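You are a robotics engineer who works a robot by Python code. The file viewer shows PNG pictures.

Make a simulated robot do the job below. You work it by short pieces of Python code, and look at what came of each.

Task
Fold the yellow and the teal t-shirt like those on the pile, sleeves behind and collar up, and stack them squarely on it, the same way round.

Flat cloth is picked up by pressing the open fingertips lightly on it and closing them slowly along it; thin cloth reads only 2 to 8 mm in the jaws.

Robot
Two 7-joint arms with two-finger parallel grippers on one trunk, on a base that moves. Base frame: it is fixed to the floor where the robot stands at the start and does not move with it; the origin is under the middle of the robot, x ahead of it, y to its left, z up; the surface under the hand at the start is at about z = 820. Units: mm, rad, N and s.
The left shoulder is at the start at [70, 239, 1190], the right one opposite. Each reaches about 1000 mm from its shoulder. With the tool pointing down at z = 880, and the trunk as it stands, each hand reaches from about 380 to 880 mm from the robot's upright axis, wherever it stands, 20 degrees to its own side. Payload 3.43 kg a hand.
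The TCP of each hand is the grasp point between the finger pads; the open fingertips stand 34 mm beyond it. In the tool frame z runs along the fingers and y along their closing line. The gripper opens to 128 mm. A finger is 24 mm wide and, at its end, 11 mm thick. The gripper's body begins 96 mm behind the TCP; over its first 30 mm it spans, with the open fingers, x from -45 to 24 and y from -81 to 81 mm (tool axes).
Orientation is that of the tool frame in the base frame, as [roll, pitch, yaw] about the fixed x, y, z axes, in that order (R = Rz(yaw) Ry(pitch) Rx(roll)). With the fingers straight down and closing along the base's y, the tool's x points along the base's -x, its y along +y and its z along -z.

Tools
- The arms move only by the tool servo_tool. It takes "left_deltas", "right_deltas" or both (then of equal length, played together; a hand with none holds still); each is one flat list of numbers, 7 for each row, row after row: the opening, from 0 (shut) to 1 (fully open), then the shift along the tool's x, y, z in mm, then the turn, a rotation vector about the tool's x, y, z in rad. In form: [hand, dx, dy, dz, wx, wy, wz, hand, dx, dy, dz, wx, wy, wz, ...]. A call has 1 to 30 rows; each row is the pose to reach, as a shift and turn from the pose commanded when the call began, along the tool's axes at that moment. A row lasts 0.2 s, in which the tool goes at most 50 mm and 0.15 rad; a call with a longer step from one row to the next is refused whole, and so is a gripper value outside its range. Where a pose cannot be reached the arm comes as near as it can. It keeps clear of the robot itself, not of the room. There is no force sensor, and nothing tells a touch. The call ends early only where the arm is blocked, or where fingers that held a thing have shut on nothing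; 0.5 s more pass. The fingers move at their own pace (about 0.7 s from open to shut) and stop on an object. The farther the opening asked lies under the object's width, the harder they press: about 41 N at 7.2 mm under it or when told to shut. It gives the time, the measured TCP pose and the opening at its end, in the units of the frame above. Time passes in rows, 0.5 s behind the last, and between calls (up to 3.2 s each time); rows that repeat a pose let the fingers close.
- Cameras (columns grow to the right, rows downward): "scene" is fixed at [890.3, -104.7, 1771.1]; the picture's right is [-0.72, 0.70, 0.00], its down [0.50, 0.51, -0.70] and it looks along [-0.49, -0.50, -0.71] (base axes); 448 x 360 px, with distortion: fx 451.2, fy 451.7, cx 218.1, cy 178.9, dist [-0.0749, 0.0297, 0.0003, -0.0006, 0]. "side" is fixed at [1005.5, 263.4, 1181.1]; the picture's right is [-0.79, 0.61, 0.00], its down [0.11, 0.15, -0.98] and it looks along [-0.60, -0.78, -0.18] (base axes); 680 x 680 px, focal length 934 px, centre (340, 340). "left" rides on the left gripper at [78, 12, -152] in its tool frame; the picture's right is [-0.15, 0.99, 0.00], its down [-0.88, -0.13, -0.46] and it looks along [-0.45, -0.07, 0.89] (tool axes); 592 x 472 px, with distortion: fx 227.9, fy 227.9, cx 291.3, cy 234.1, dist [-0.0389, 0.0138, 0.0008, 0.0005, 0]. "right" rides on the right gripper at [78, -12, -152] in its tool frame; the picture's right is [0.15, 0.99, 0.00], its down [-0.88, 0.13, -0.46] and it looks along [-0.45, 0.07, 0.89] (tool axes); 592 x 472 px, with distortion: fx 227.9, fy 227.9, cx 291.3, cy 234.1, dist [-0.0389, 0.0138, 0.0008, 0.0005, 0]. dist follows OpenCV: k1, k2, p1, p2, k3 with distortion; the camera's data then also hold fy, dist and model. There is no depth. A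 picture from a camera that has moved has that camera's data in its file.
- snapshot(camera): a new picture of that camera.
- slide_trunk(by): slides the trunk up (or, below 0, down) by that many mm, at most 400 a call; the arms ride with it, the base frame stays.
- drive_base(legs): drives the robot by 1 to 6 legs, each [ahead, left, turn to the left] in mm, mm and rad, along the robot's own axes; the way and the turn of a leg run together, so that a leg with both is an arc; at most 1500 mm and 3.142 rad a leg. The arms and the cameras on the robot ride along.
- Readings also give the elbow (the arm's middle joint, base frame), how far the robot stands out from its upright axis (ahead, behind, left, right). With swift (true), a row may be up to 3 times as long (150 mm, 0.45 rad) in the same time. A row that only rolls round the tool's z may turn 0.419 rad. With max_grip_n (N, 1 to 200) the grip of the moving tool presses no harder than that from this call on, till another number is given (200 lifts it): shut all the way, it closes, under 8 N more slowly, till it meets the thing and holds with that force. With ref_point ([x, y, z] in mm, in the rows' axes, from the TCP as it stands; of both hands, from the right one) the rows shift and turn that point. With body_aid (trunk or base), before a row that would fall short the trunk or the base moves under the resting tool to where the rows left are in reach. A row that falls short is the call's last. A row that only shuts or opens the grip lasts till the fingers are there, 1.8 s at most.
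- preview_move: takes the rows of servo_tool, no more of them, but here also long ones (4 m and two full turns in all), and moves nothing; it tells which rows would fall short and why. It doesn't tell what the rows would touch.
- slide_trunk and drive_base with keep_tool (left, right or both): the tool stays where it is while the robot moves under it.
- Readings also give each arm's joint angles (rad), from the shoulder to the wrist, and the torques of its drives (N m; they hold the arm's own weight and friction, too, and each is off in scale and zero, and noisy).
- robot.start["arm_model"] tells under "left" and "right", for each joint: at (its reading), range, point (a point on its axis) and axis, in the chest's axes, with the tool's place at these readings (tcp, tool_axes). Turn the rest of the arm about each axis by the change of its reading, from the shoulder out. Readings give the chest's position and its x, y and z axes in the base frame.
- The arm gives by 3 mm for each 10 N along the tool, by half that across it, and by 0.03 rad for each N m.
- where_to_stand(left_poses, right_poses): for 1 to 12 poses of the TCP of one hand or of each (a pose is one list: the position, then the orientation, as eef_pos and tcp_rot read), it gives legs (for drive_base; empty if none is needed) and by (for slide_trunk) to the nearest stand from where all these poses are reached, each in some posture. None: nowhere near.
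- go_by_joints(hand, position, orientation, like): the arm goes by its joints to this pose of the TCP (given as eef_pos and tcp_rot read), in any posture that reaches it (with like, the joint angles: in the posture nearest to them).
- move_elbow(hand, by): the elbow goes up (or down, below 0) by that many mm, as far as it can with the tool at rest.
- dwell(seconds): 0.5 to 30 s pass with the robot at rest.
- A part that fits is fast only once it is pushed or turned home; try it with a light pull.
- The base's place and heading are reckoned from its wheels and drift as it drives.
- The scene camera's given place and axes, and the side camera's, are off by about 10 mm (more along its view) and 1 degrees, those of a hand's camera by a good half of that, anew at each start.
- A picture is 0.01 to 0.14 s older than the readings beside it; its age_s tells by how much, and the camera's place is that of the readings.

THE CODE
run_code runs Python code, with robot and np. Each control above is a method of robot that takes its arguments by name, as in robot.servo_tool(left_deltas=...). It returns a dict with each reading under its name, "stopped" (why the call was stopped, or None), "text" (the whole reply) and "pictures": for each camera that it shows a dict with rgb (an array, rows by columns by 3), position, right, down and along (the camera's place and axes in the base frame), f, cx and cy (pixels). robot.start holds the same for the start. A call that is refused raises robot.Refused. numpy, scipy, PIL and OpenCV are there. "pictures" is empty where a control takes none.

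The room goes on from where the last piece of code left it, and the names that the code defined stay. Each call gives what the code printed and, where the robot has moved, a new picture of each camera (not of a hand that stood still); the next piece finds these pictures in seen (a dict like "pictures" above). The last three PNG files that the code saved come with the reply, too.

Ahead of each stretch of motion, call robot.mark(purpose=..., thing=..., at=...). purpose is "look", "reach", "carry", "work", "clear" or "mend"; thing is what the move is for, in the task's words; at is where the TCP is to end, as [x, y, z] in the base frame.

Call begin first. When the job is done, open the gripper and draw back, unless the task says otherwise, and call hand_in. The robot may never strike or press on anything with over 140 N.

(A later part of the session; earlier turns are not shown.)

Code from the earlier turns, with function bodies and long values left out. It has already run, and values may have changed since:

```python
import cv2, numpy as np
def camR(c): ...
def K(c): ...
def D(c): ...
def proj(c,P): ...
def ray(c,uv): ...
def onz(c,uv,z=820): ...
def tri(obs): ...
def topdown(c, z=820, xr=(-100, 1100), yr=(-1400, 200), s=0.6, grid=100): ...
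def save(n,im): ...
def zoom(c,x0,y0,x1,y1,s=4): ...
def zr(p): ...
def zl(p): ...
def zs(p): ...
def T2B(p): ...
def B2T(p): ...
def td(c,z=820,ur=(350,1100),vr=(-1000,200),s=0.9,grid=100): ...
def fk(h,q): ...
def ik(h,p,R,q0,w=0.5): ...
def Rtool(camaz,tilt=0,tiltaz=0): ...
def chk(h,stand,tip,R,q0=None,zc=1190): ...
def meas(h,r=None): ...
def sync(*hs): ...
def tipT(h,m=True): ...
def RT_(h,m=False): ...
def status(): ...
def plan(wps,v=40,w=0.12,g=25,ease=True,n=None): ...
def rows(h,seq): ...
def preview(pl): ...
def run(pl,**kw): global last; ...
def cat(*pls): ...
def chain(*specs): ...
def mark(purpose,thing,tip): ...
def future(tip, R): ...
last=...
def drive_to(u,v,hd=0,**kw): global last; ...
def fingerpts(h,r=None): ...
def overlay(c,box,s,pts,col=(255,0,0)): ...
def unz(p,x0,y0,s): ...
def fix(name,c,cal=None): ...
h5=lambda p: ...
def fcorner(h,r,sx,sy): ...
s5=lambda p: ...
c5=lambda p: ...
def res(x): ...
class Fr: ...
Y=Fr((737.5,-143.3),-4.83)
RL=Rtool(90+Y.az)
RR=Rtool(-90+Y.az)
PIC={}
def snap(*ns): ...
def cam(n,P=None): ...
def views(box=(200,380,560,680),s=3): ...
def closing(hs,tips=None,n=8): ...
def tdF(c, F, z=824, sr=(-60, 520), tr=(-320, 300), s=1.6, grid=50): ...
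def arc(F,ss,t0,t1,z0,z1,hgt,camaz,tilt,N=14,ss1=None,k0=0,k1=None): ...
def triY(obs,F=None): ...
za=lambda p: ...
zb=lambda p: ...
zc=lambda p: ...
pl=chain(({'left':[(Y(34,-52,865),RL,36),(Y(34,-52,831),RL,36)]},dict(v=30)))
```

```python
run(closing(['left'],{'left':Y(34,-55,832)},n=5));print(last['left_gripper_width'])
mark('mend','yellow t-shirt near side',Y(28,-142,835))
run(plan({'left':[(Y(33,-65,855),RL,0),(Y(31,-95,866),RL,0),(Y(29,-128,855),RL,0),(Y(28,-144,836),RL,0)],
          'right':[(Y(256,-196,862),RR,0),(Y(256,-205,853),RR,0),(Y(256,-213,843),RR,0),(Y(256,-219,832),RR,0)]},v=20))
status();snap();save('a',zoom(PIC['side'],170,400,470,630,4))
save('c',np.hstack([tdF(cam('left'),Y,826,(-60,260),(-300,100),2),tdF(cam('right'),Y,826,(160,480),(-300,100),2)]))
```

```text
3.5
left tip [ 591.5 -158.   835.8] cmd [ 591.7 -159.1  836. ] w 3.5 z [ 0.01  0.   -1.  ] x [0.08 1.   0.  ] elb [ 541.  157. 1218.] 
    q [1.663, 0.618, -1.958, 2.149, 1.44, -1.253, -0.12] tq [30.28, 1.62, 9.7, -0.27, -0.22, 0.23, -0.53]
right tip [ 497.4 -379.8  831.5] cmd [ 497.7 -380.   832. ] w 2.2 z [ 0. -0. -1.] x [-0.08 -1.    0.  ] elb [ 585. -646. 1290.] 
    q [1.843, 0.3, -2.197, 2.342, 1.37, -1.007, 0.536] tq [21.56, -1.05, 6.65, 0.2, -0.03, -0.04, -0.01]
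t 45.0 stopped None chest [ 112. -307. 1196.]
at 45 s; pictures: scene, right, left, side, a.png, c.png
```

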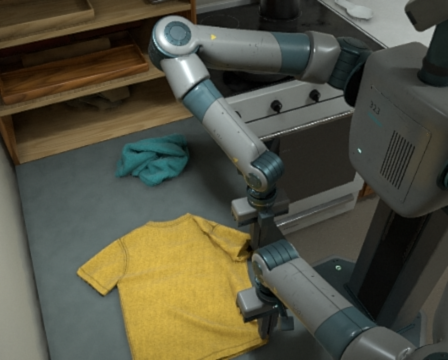

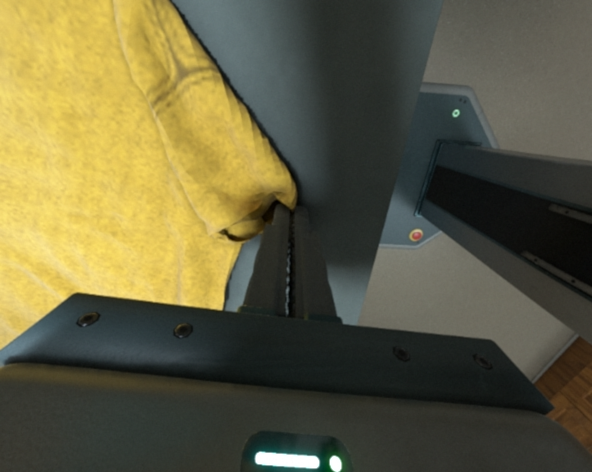

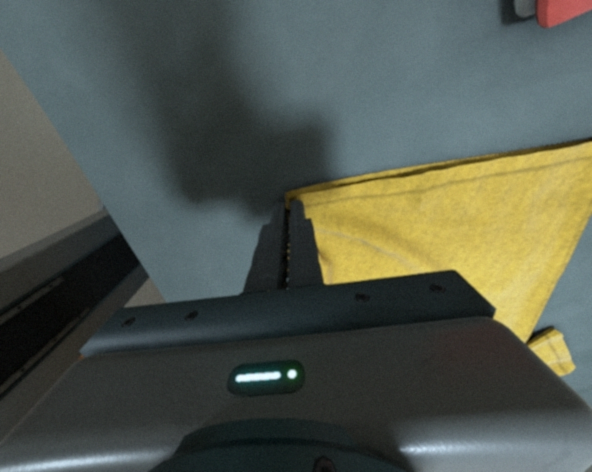

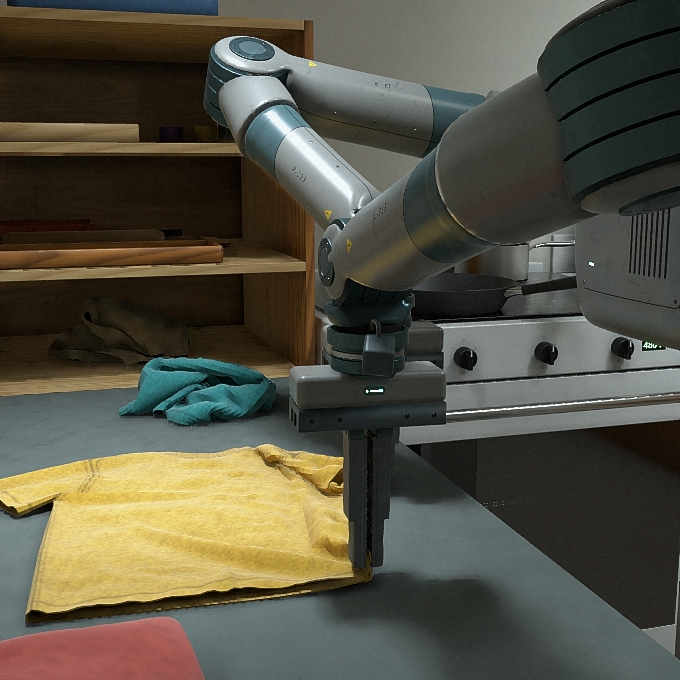

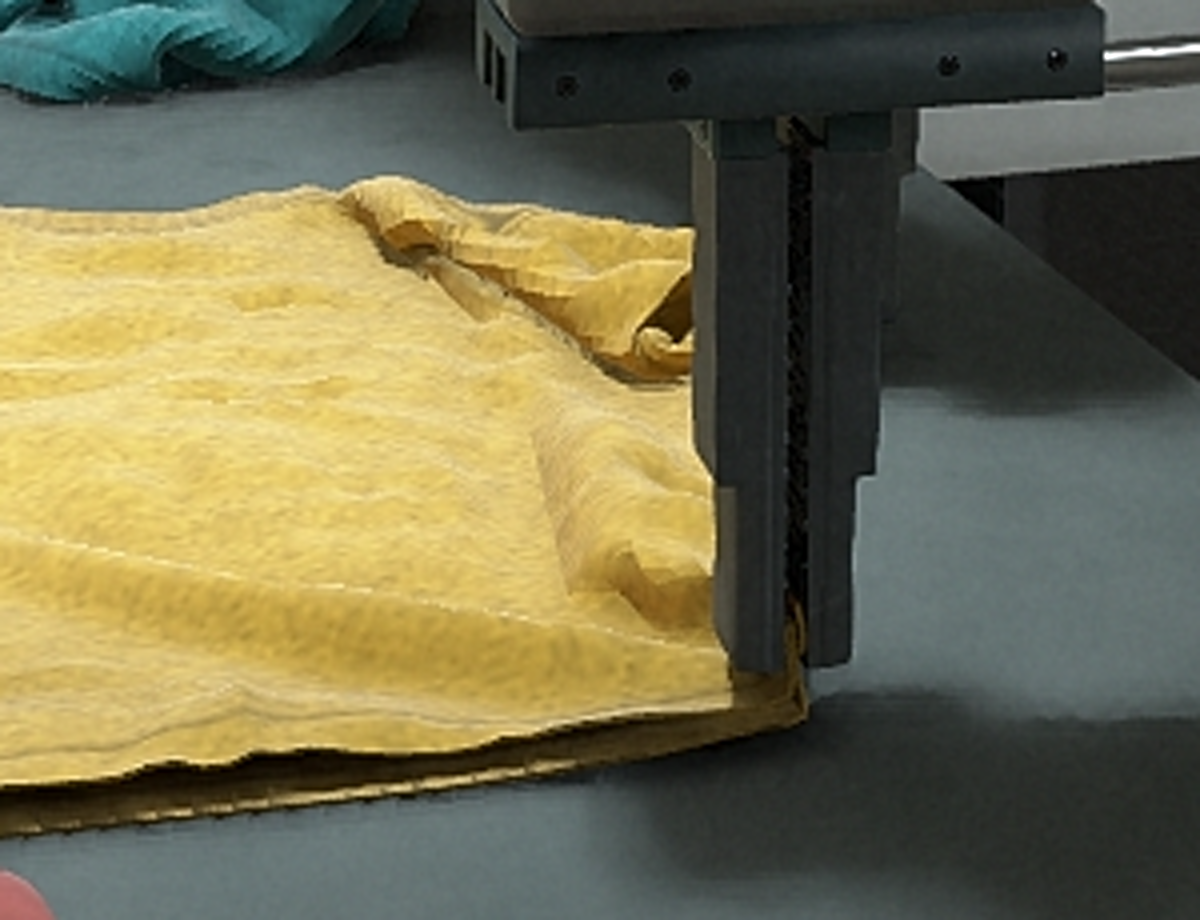

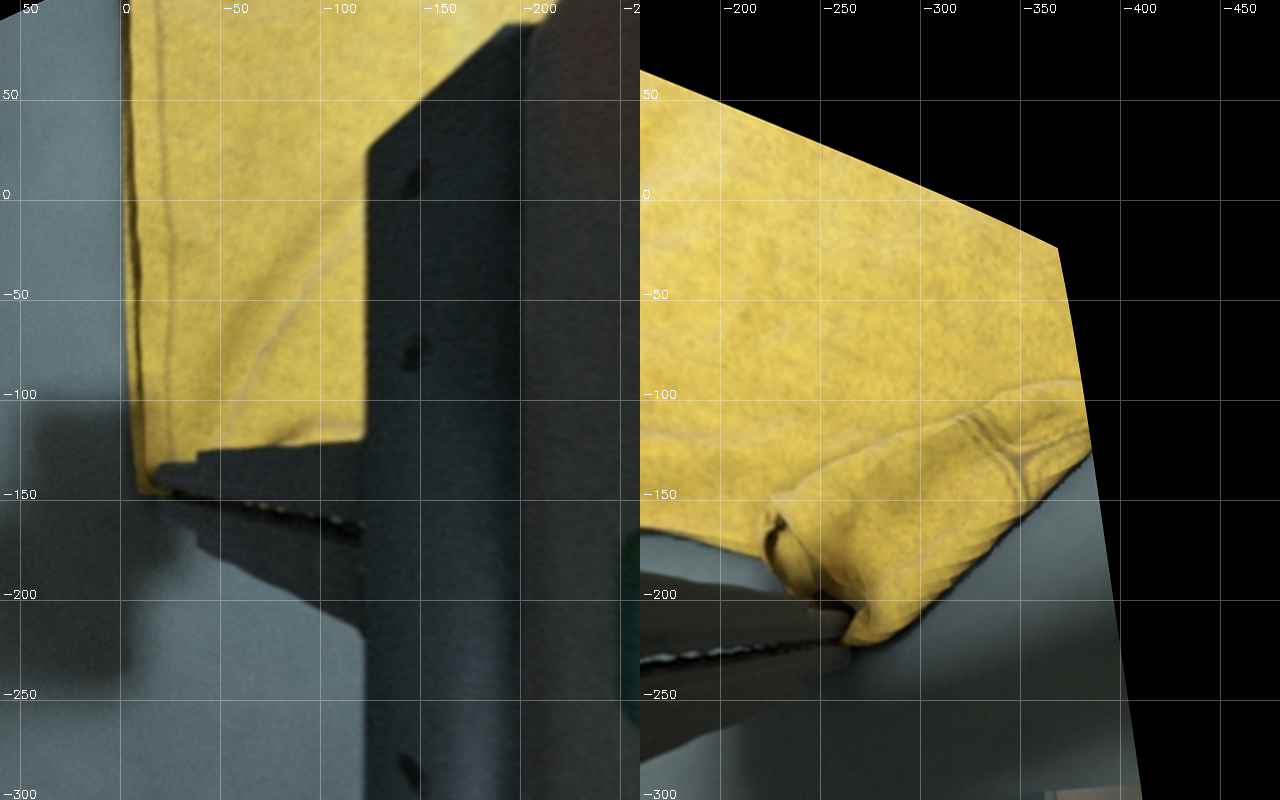

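```python
mark('mend','yellow t-shirt sleeve',Y(265,-215,880))
pl=chain(({'right':[(Y(256,-219,833),RR,30)]},dict(n=2)),({'right':[(Y(258,-219,860),RR,34),(Y(268,-215,885),RR,36)]},dict(v=30)))
run(pl);status();snap();save('a',zoom(PIC['side'],240,420,420,530,6));save('b',zoom(PIC['right'],170,60,370,280,5))
save('c',tdF(cam('right'),Y,830,(160,480),(-300,0),3))
```

```text
left tip [ 591.7 -158.1  836. ] cmd [ 591.7 -159.1  836. ] w 3.5 z [ 0.01  0.   -1.  ] x [0.08 1.   0.  ] elb [ 539.  158. 1218.] 
    q [1.667, 0.618, -1.957, 2.149, 1.443, -1.253, -0.122] tq [29.94, 1.25, 9.53, -2.08, -0.19, 0.23, -0.24]
right tip [ 500.  -392.7  884.7] cmd [ 500.7 -392.2  885. ] w 34.2 z [-0. -0. -1.] x [-0.08 -1.    0.  ] elb [ 564. -670. 1337.] 
    q [1.967, 0.361, -2.15, 2.381, 1.527, -1.014, 0.442] tq [21.97, -1.79, 7.17, -0.38, -0.02, 0.02, -0.12]
t 51.5 stopped None chest [ 112. -307. 1194.]
at 52 s; pictures: scene, right, side, a.png, b.png, c.png
```

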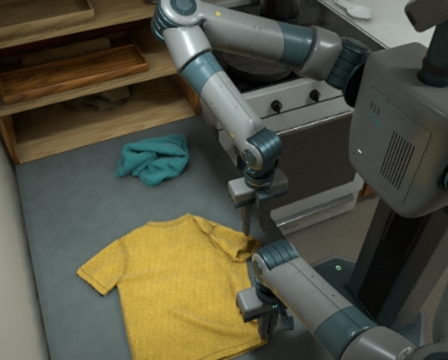

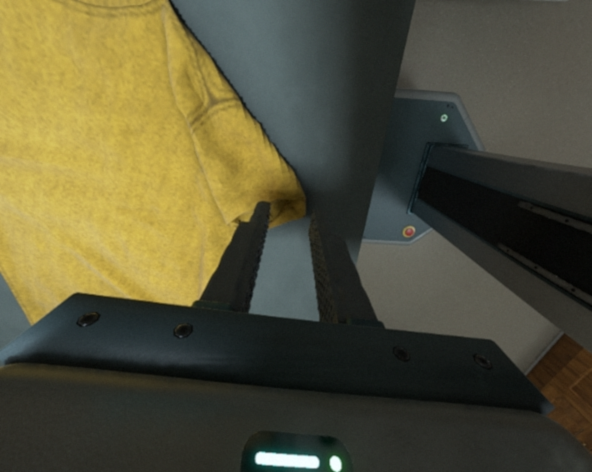

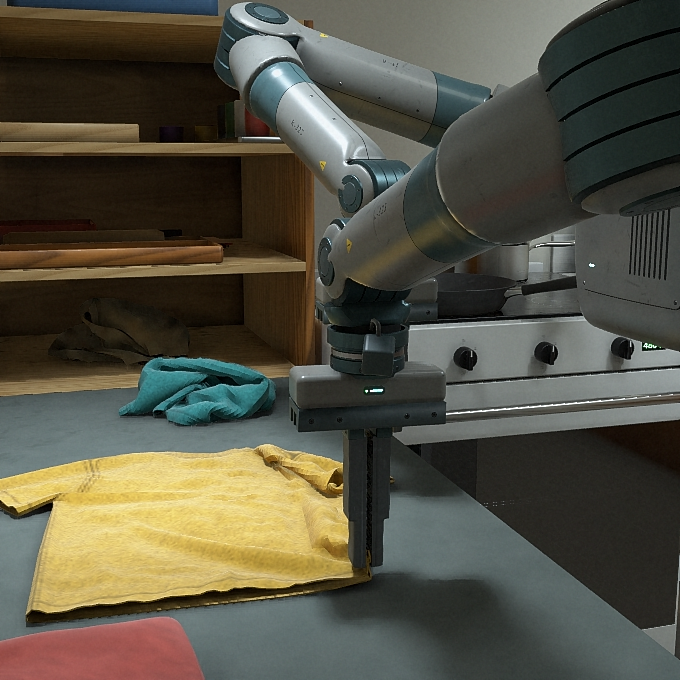

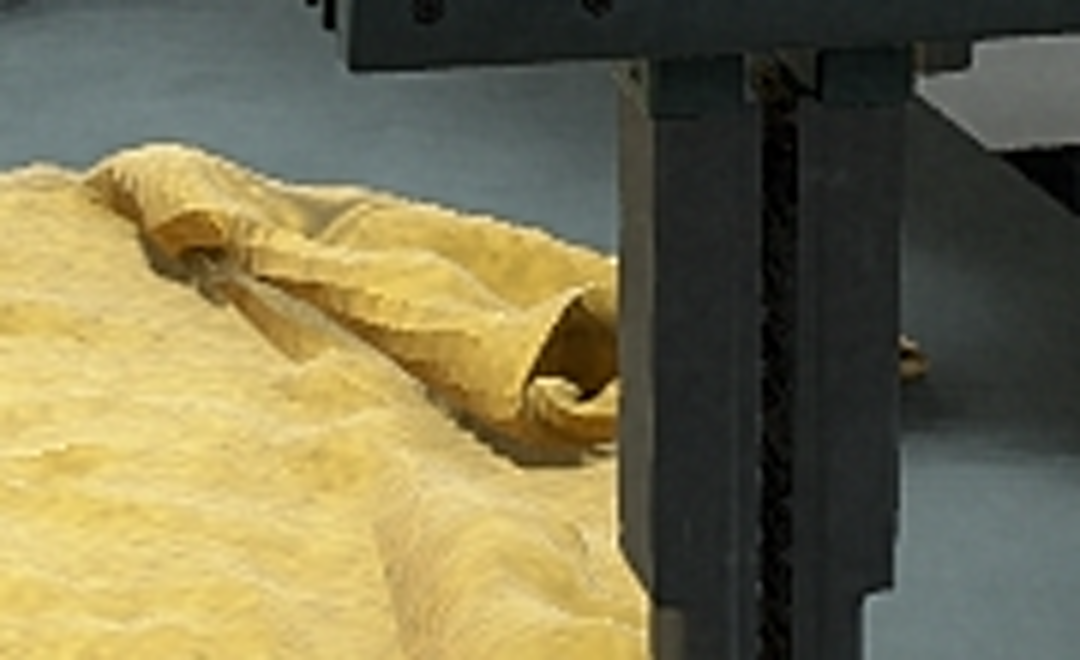

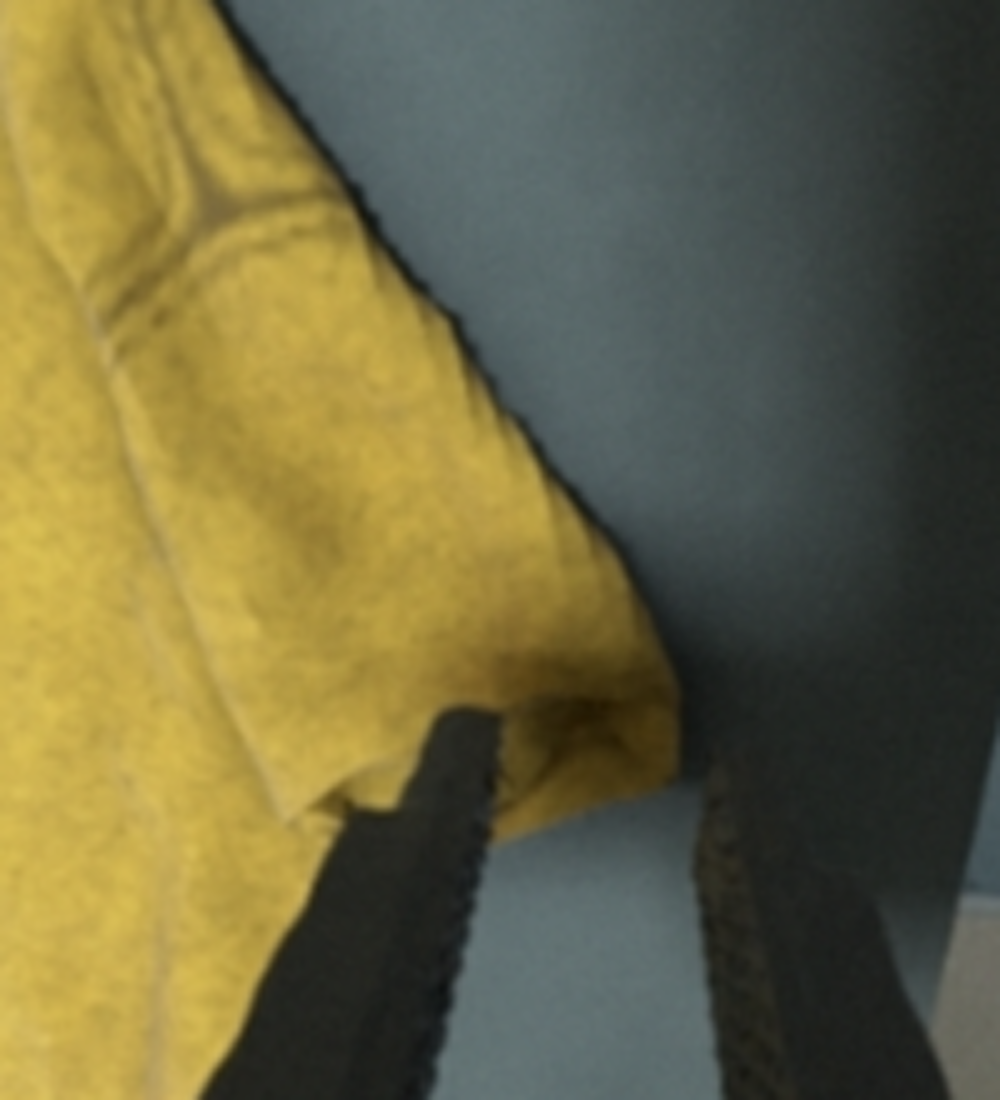

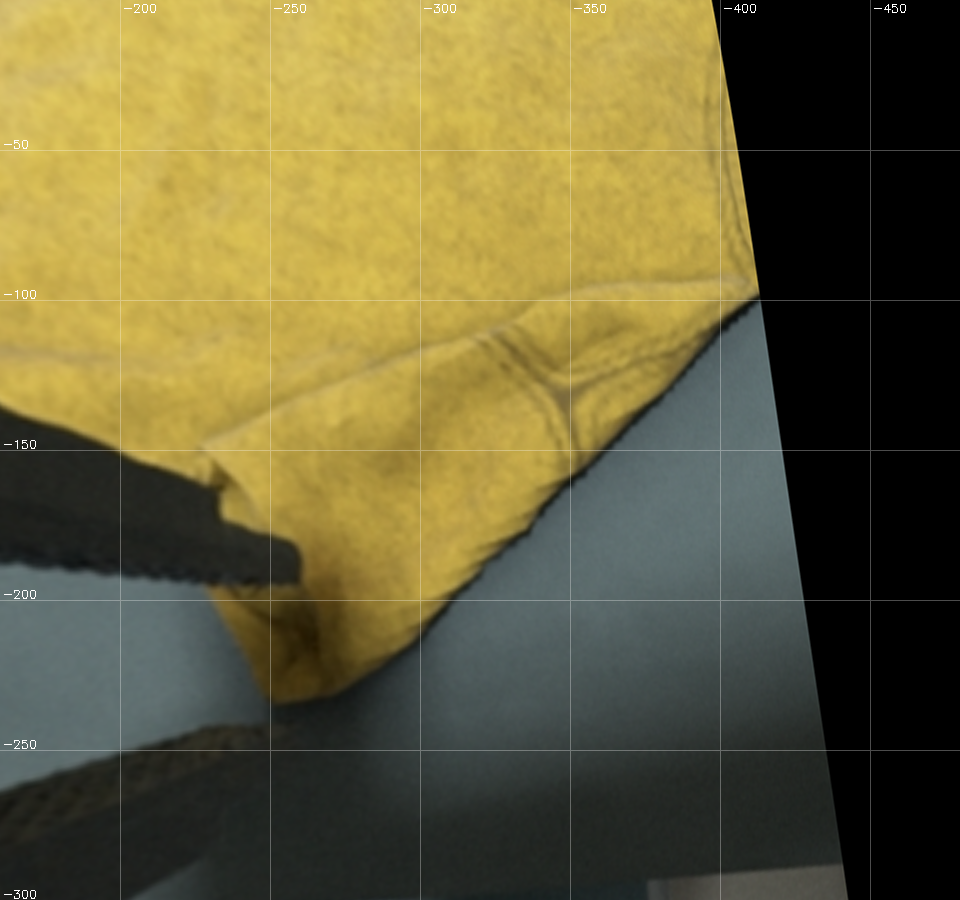

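```python
mark('mend','yellow t-shirt sleeve',Y(270,-186,830))
Rg=Rtool(-65)
pl=plan({'right':[(Y(270,-186,860),Rg,40),(Y(270,-186,829),Rg,40)]},v=25);preview(pl);run(pl)
status();snap();save('b',zoom(PIC['right'],190,100,390,280,5))
```

```text
7 rows; every row is in reach
left tip [ 591.4 -158.1  836.1] cmd [ 591.7 -159.1  836. ] w 3.5 z [ 0.01  0.   -1.  ] x [0.08 1.   0.  ] elb [ 540.  158. 1218.] 
    q [1.665, 0.618, -1.958, 2.15, 1.442, -1.253, -0.122] tq [31.59, 1.38, 9.93, -2.14, -0.1, 0.15, -0.29]
right tip [ 528.9 -397.   828.8] cmd [ 529.4 -396.7  829. ] w 40.2 z [-0. -0. -1.] x [ 0.43 -0.9   0.  ] elb [ 579. -668. 1295.] 
    q [1.864, 0.354, -2.236, 2.276, 1.415, -0.972, -0.127] tq [22.17, -0.53, 6.13, -0.07, -0.13, -0.04, -0.01]
t 53.4 stopped None chest [ 112. -307. 1195.]
at 53 s; pictures: scene, right, side, b.png
```

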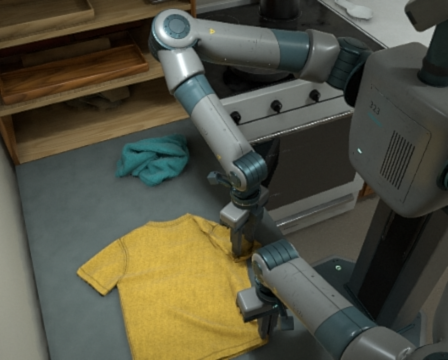

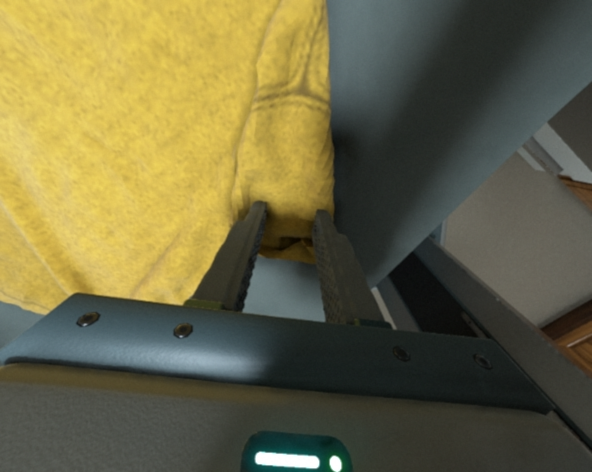

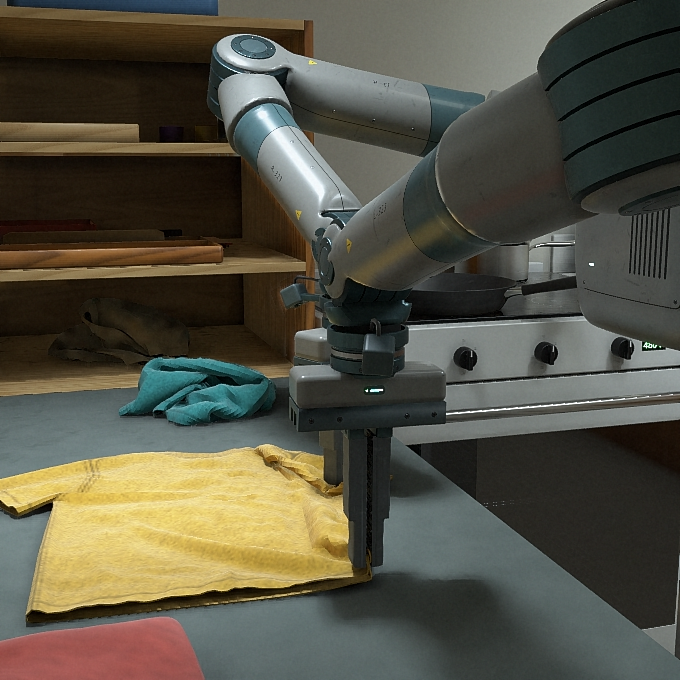

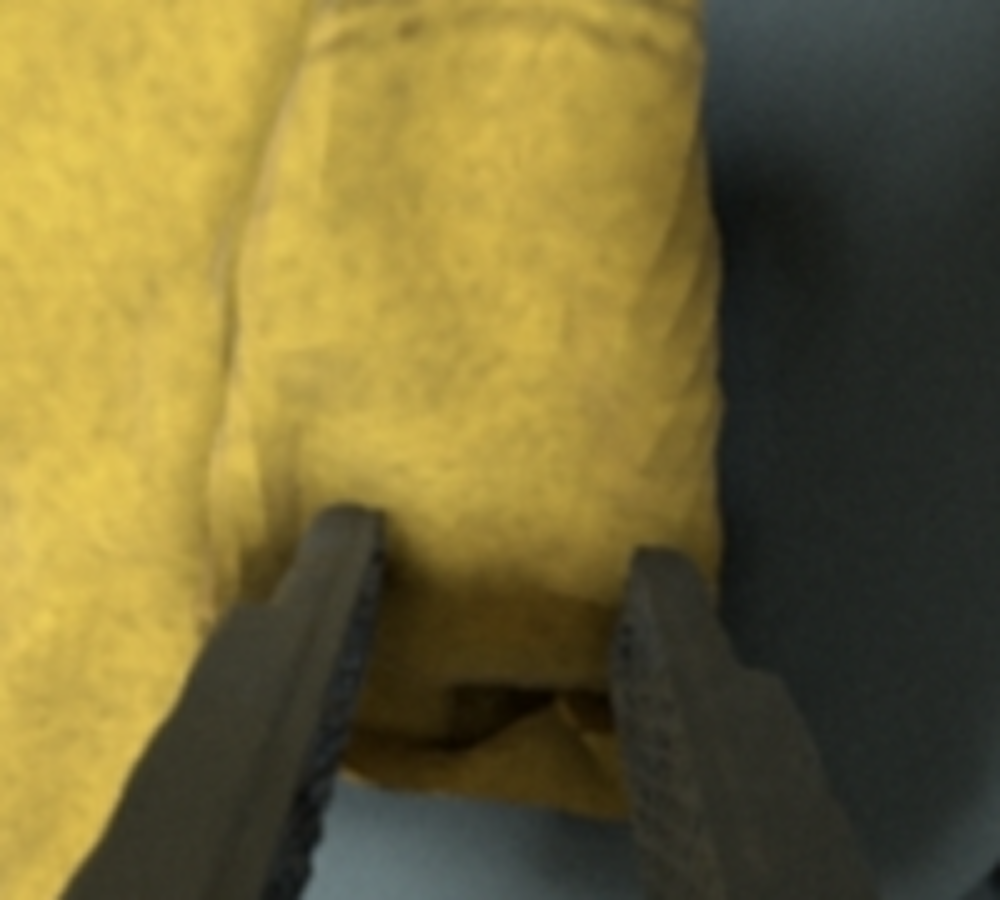

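```python
run(closing(['right'],{'right':Y(270,-186,828)},n=7));print(last['right_gripper_width'])
if last['right_gripper_width']>0.5:
    run(plan({'right':[(Y(280,-195,855),Rg,0),(Y(305,-215,880),Rtool(-55),0)]},v=20))
status();snap();save('b',zoom(PIC['right'],170,40,400,280,4));save('a',zoom(PIC['scene'],150,180,290,290,7))
```

```text
2.5
left tip [ 591.5 -158.3  836.3] cmd [ 591.7 -159.1  836. ] w 3.5 z [ 0.01  0.   -1.  ] x [0.08 1.   0.  ] elb [ 540.  158. 1218.] 
    q [1.665, 0.618, -1.958, 2.149, 1.442, -1.253, -0.122] tq [31.65, -0.65, 10.02, -1.28, -0.2, 0.26, -0.31]
right tip [ 496.8 -429.8  879.8] cmd [ 497.6 -429.1  880. ] w 2.5 z [ 0. -0. -1.] x [ 0.57 -0.82  0.  ] elb [ 551. -704. 1340.] 
    q [1.991, 0.442, -2.227, 2.435, 1.47, -0.986, -0.278] tq [20.6, -1.99, 6.48, -0.44, -0.08, -0.19, -0.15]
t 58.0 stopped None chest [ 111. -308. 1195.]
at 58 s; pictures: scene, right, side, b.png, a.png
```

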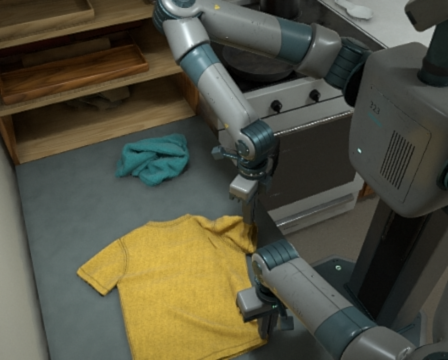

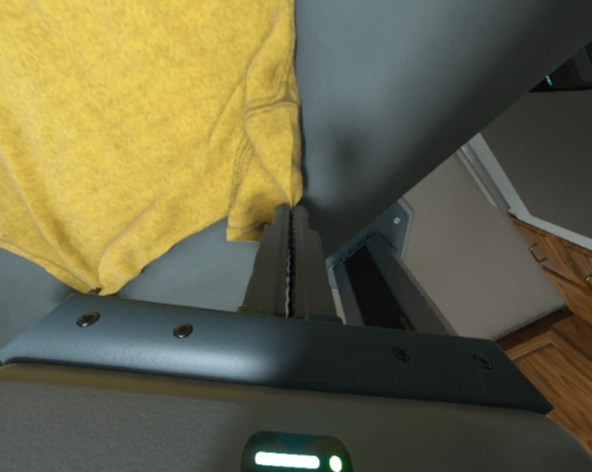

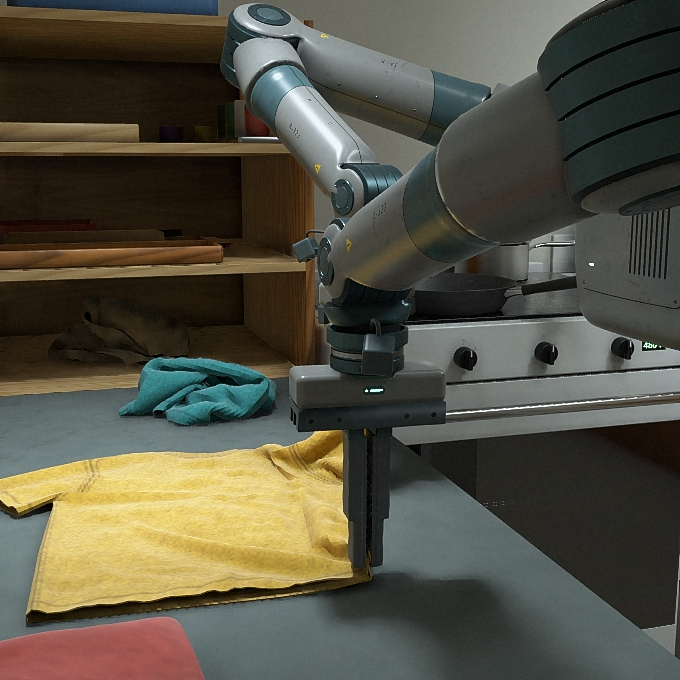

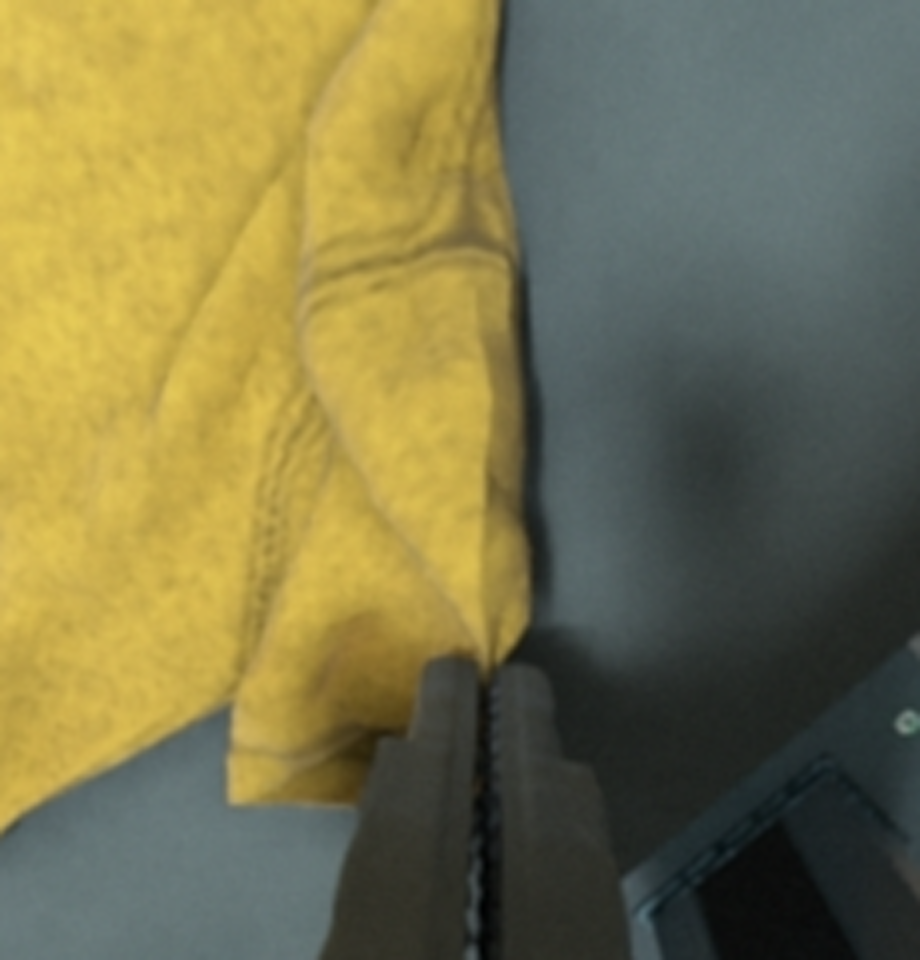

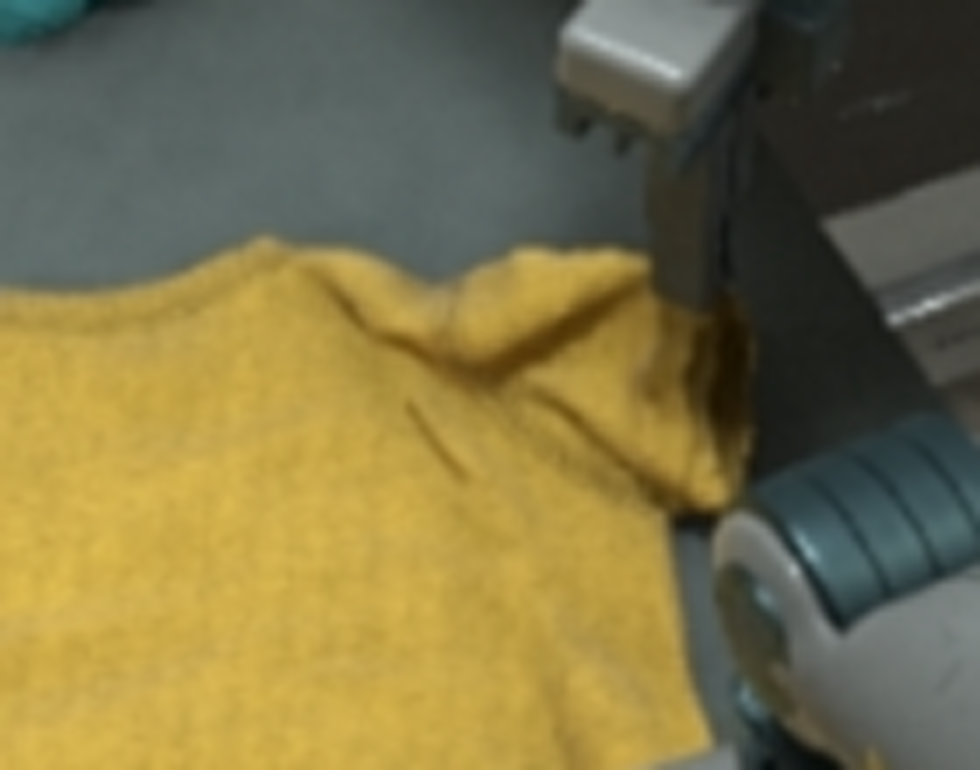

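```python
pl=plan({'right':[(Y(332,-235,868),Rtool(-48,12,180),0),(Y(346,-252,842),Rtool(-45,18,190),0)]},v=20);preview(pl);run(pl)
status();snap();save('b',zoom(PIC['right'],170,20,400,280,4));save('a',tdF(cam('scene'),Y))
```

```text
5 rows; every row is in reach
left tip [ 591.6 -158.6  836.2] cmd [ 591.7 -159.1  836. ] w 3.5 z [ 0.01  0.   -1.  ] x [0.08 1.   0.  ] elb [ 540.  158. 1218.] 
    q [1.667, 0.618, -1.957, 2.15, 1.443, -1.253, -0.122] tq [31.22, 0.24, 9.88, -1.04, -0.29, -0.02, -0.15]
right tip [ 457.7 -466.7  841.9] cmd [ 457.3 -466.9  842. ] w 2.5 z [-0.3  -0.05 -0.95] x [ 0.68 -0.71 -0.18] elb [ 552. -744. 1271.] 
    q [1.824, 0.546, -2.204, 2.302, 1.745, -1.086, -0.789] tq [20.12, -1.64, 6.55, 1.09, 0.43, -0.43, -0.03]
t 59.7 stopped None chest [ 112. -308. 1194.]
at 60 s; pictures: scene, right, side, b.png, a.png
```

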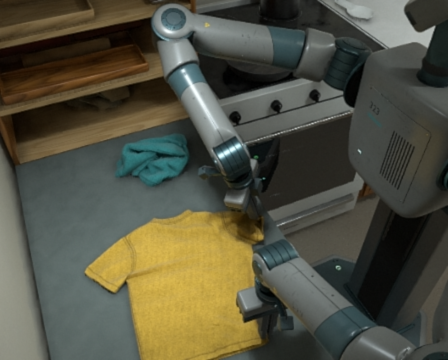

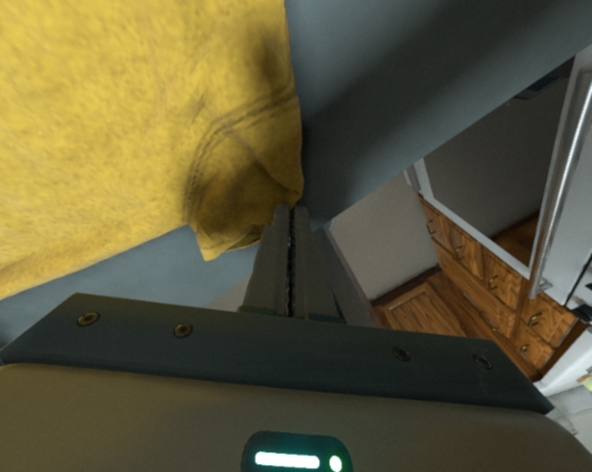

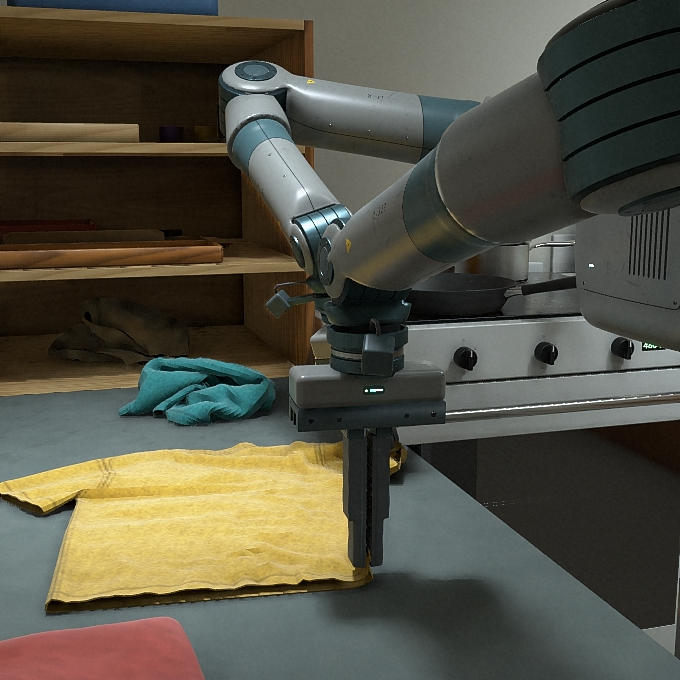

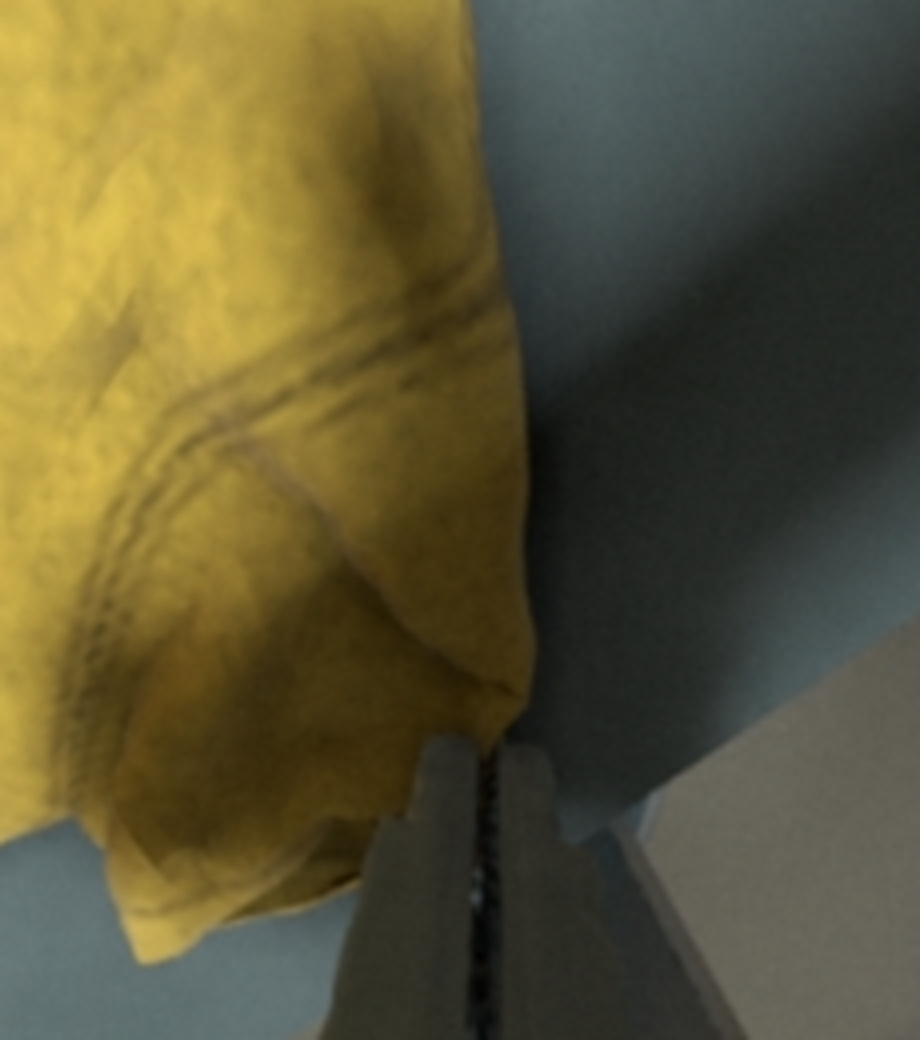

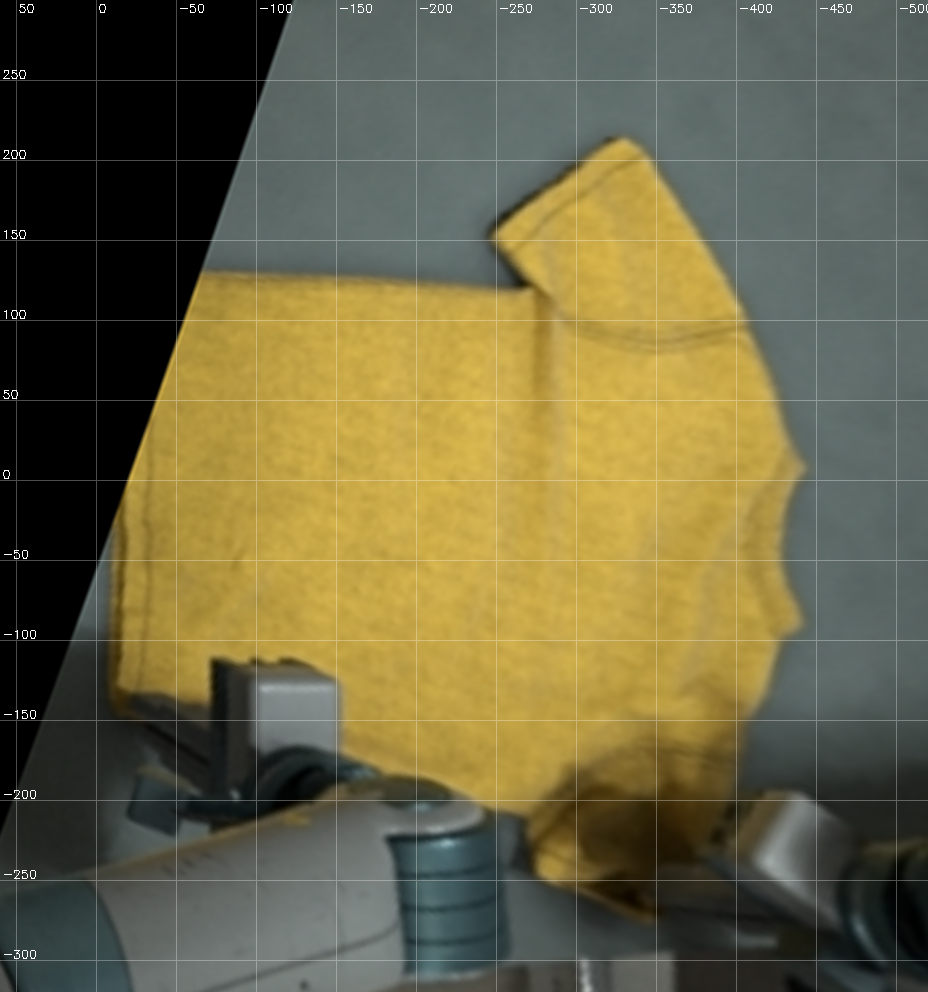

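```python
mark('mend','yellow t-shirt hem corner',Y(36,-182,828))
pl=chain(({'left':[(Y(30,-146,829),RL,0)]},dict(n=1)),({'left':[(Y(32,-166,830),RL,44)]},dict(n=3,ease=False)),({'left':[(Y(36,-186,831),RL,44)]},dict(n=3,ease=False)))
run(pl);status();views((290,510,450,620),6)
```

```text
left tip [ 549.2 -162.2  831.1] cmd [ 549.1 -163.5  831. ] w 44.0 z [ 0.  0. -1.] x [0.08 1.   0.  ] elb [ 541.  157. 1213.] 
    q [1.656, 0.614, -1.976, 2.269, 1.384, -1.257, 0.009] tq [28.76, 1.03, 8.37, -0.72, 0.06, 0.12, -0.4]
right tip [ 457.2 -467.3  842. ] cmd [ 457.3 -466.9  842. ] w 2.5 z [-0.3  -0.05 -0.95] x [ 0.68 -0.71 -0.18] elb [ 552. -744. 1271.] 
    q [1.826, 0.546, -2.204, 2.304, 1.745, -1.086, -0.789] tq [21.16, -1.47, 6.54, 0.63, 0.31, -0.15, -0.09]
t 61.5 stopped None chest [ 111. -308. 1194.]
at 61 s; pictures: scene, left, side, a.png, b.png
```

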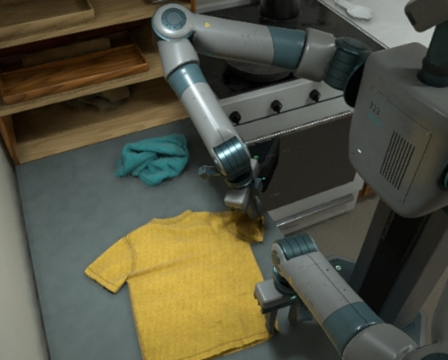

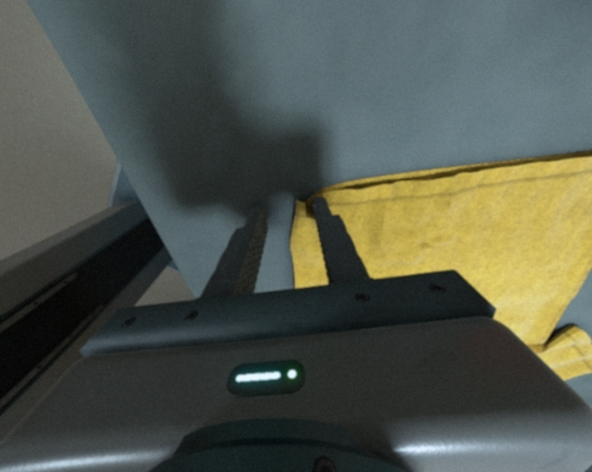

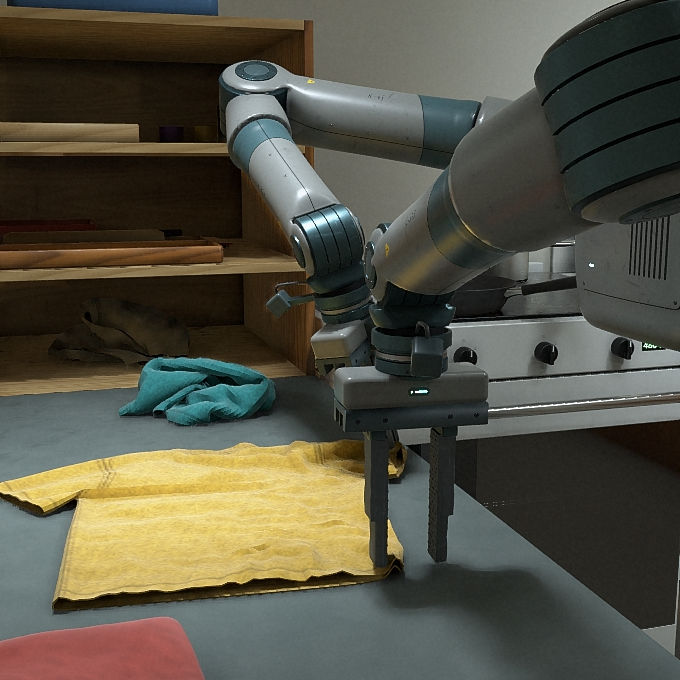

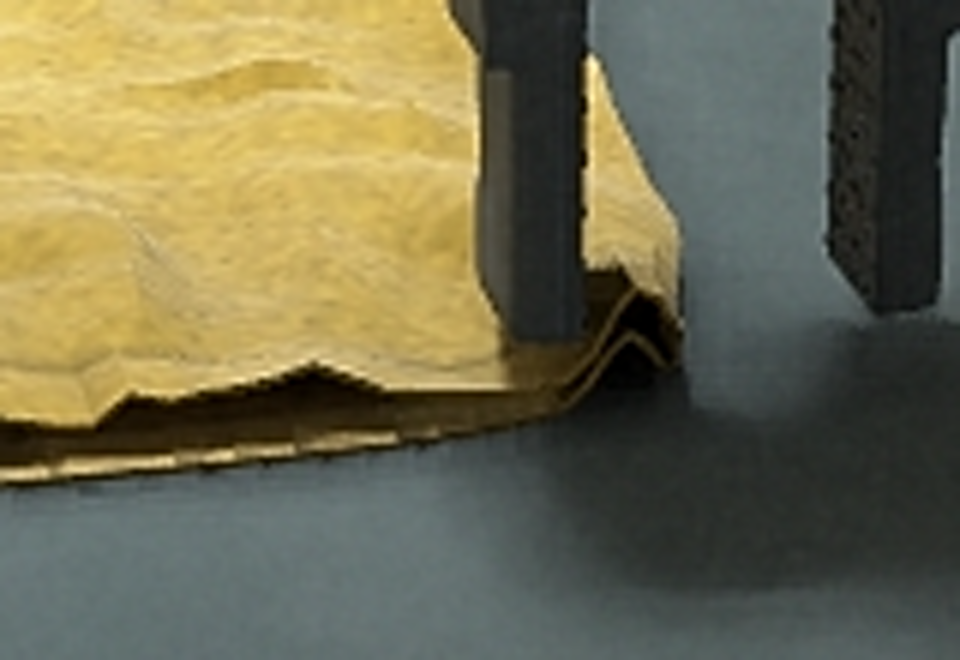

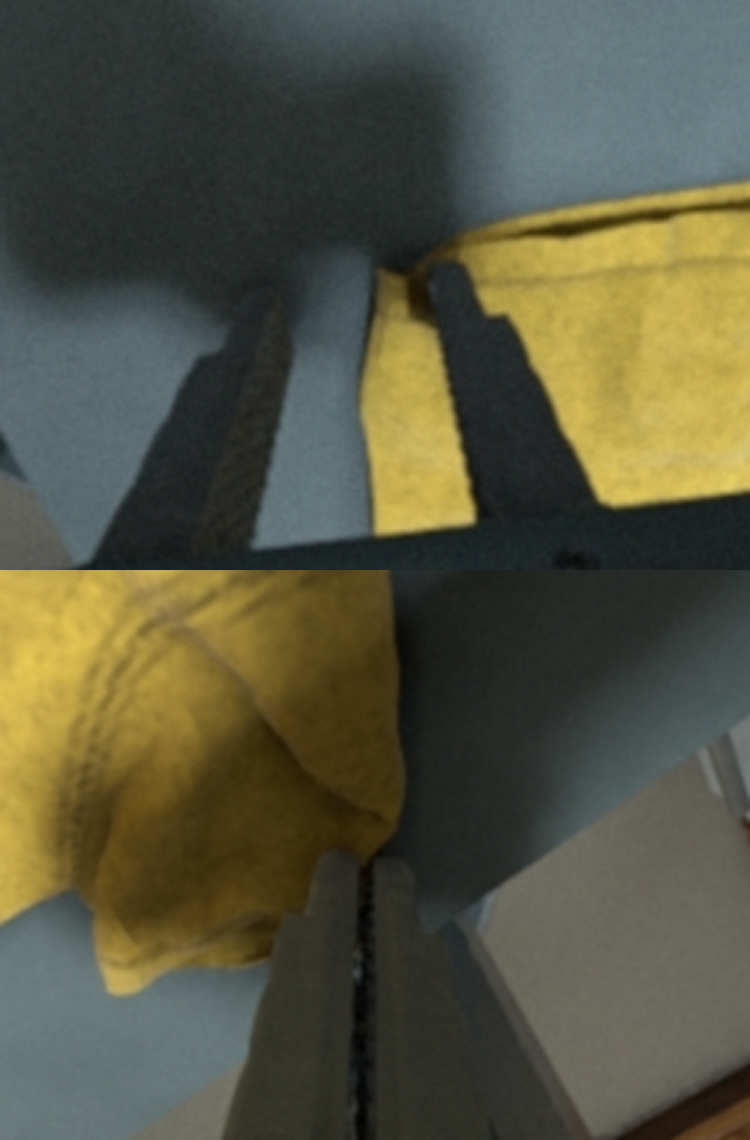

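```python
pl=chain(({'left':[(Y(42,-182,826),RL,36)]},dict(n=1)),({'left':[(Y(42,-174,824),RL,0)]},dict(n=5,ease=False)),({'left':[(None,None,0)]},dict(n=1)))
run(pl);status();views((290,510,450,620),6)
save('c',np.hstack([tdF(cam('left'),Y,825,(-30,200),(-280,230),1.6),tdF(cam('scene'),Y,825,(0,480),(-280,230),1.6)]))
```

```text
left tip [ 559.3 -169.5  824.8] cmd [ 560.6 -170.5  824. ] w 3.0 z [-0.01  0.   -1.  ] x [0.09 1.   0.  ] elb [ 546.  149. 1209.] 
    q [1.644, 0.593, -1.972, 2.222, 1.396, -1.25, -0.017] tq [30.05, 0.18, 9.93, -2.22, -0.65, 0.17, -0.37]
right tip [ 457.1 -467.2  841.9] cmd [ 457.3 -466.9  842. ] w 2.5 z [-0.3  -0.05 -0.95] x [ 0.68 -0.71 -0.18] elb [ 552. -744. 1271.] 
    q [1.826, 0.546, -2.204, 2.302, 1.745, -1.086, -0.789] tq [20.57, -1.79, 6.44, 0.52, 0.44, -0.15, -0.15]
t 62.9 stopped None chest [ 111. -308. 1194.]
at 63 s; pictures: scene, left, side, a.png, b.png, c.png
```

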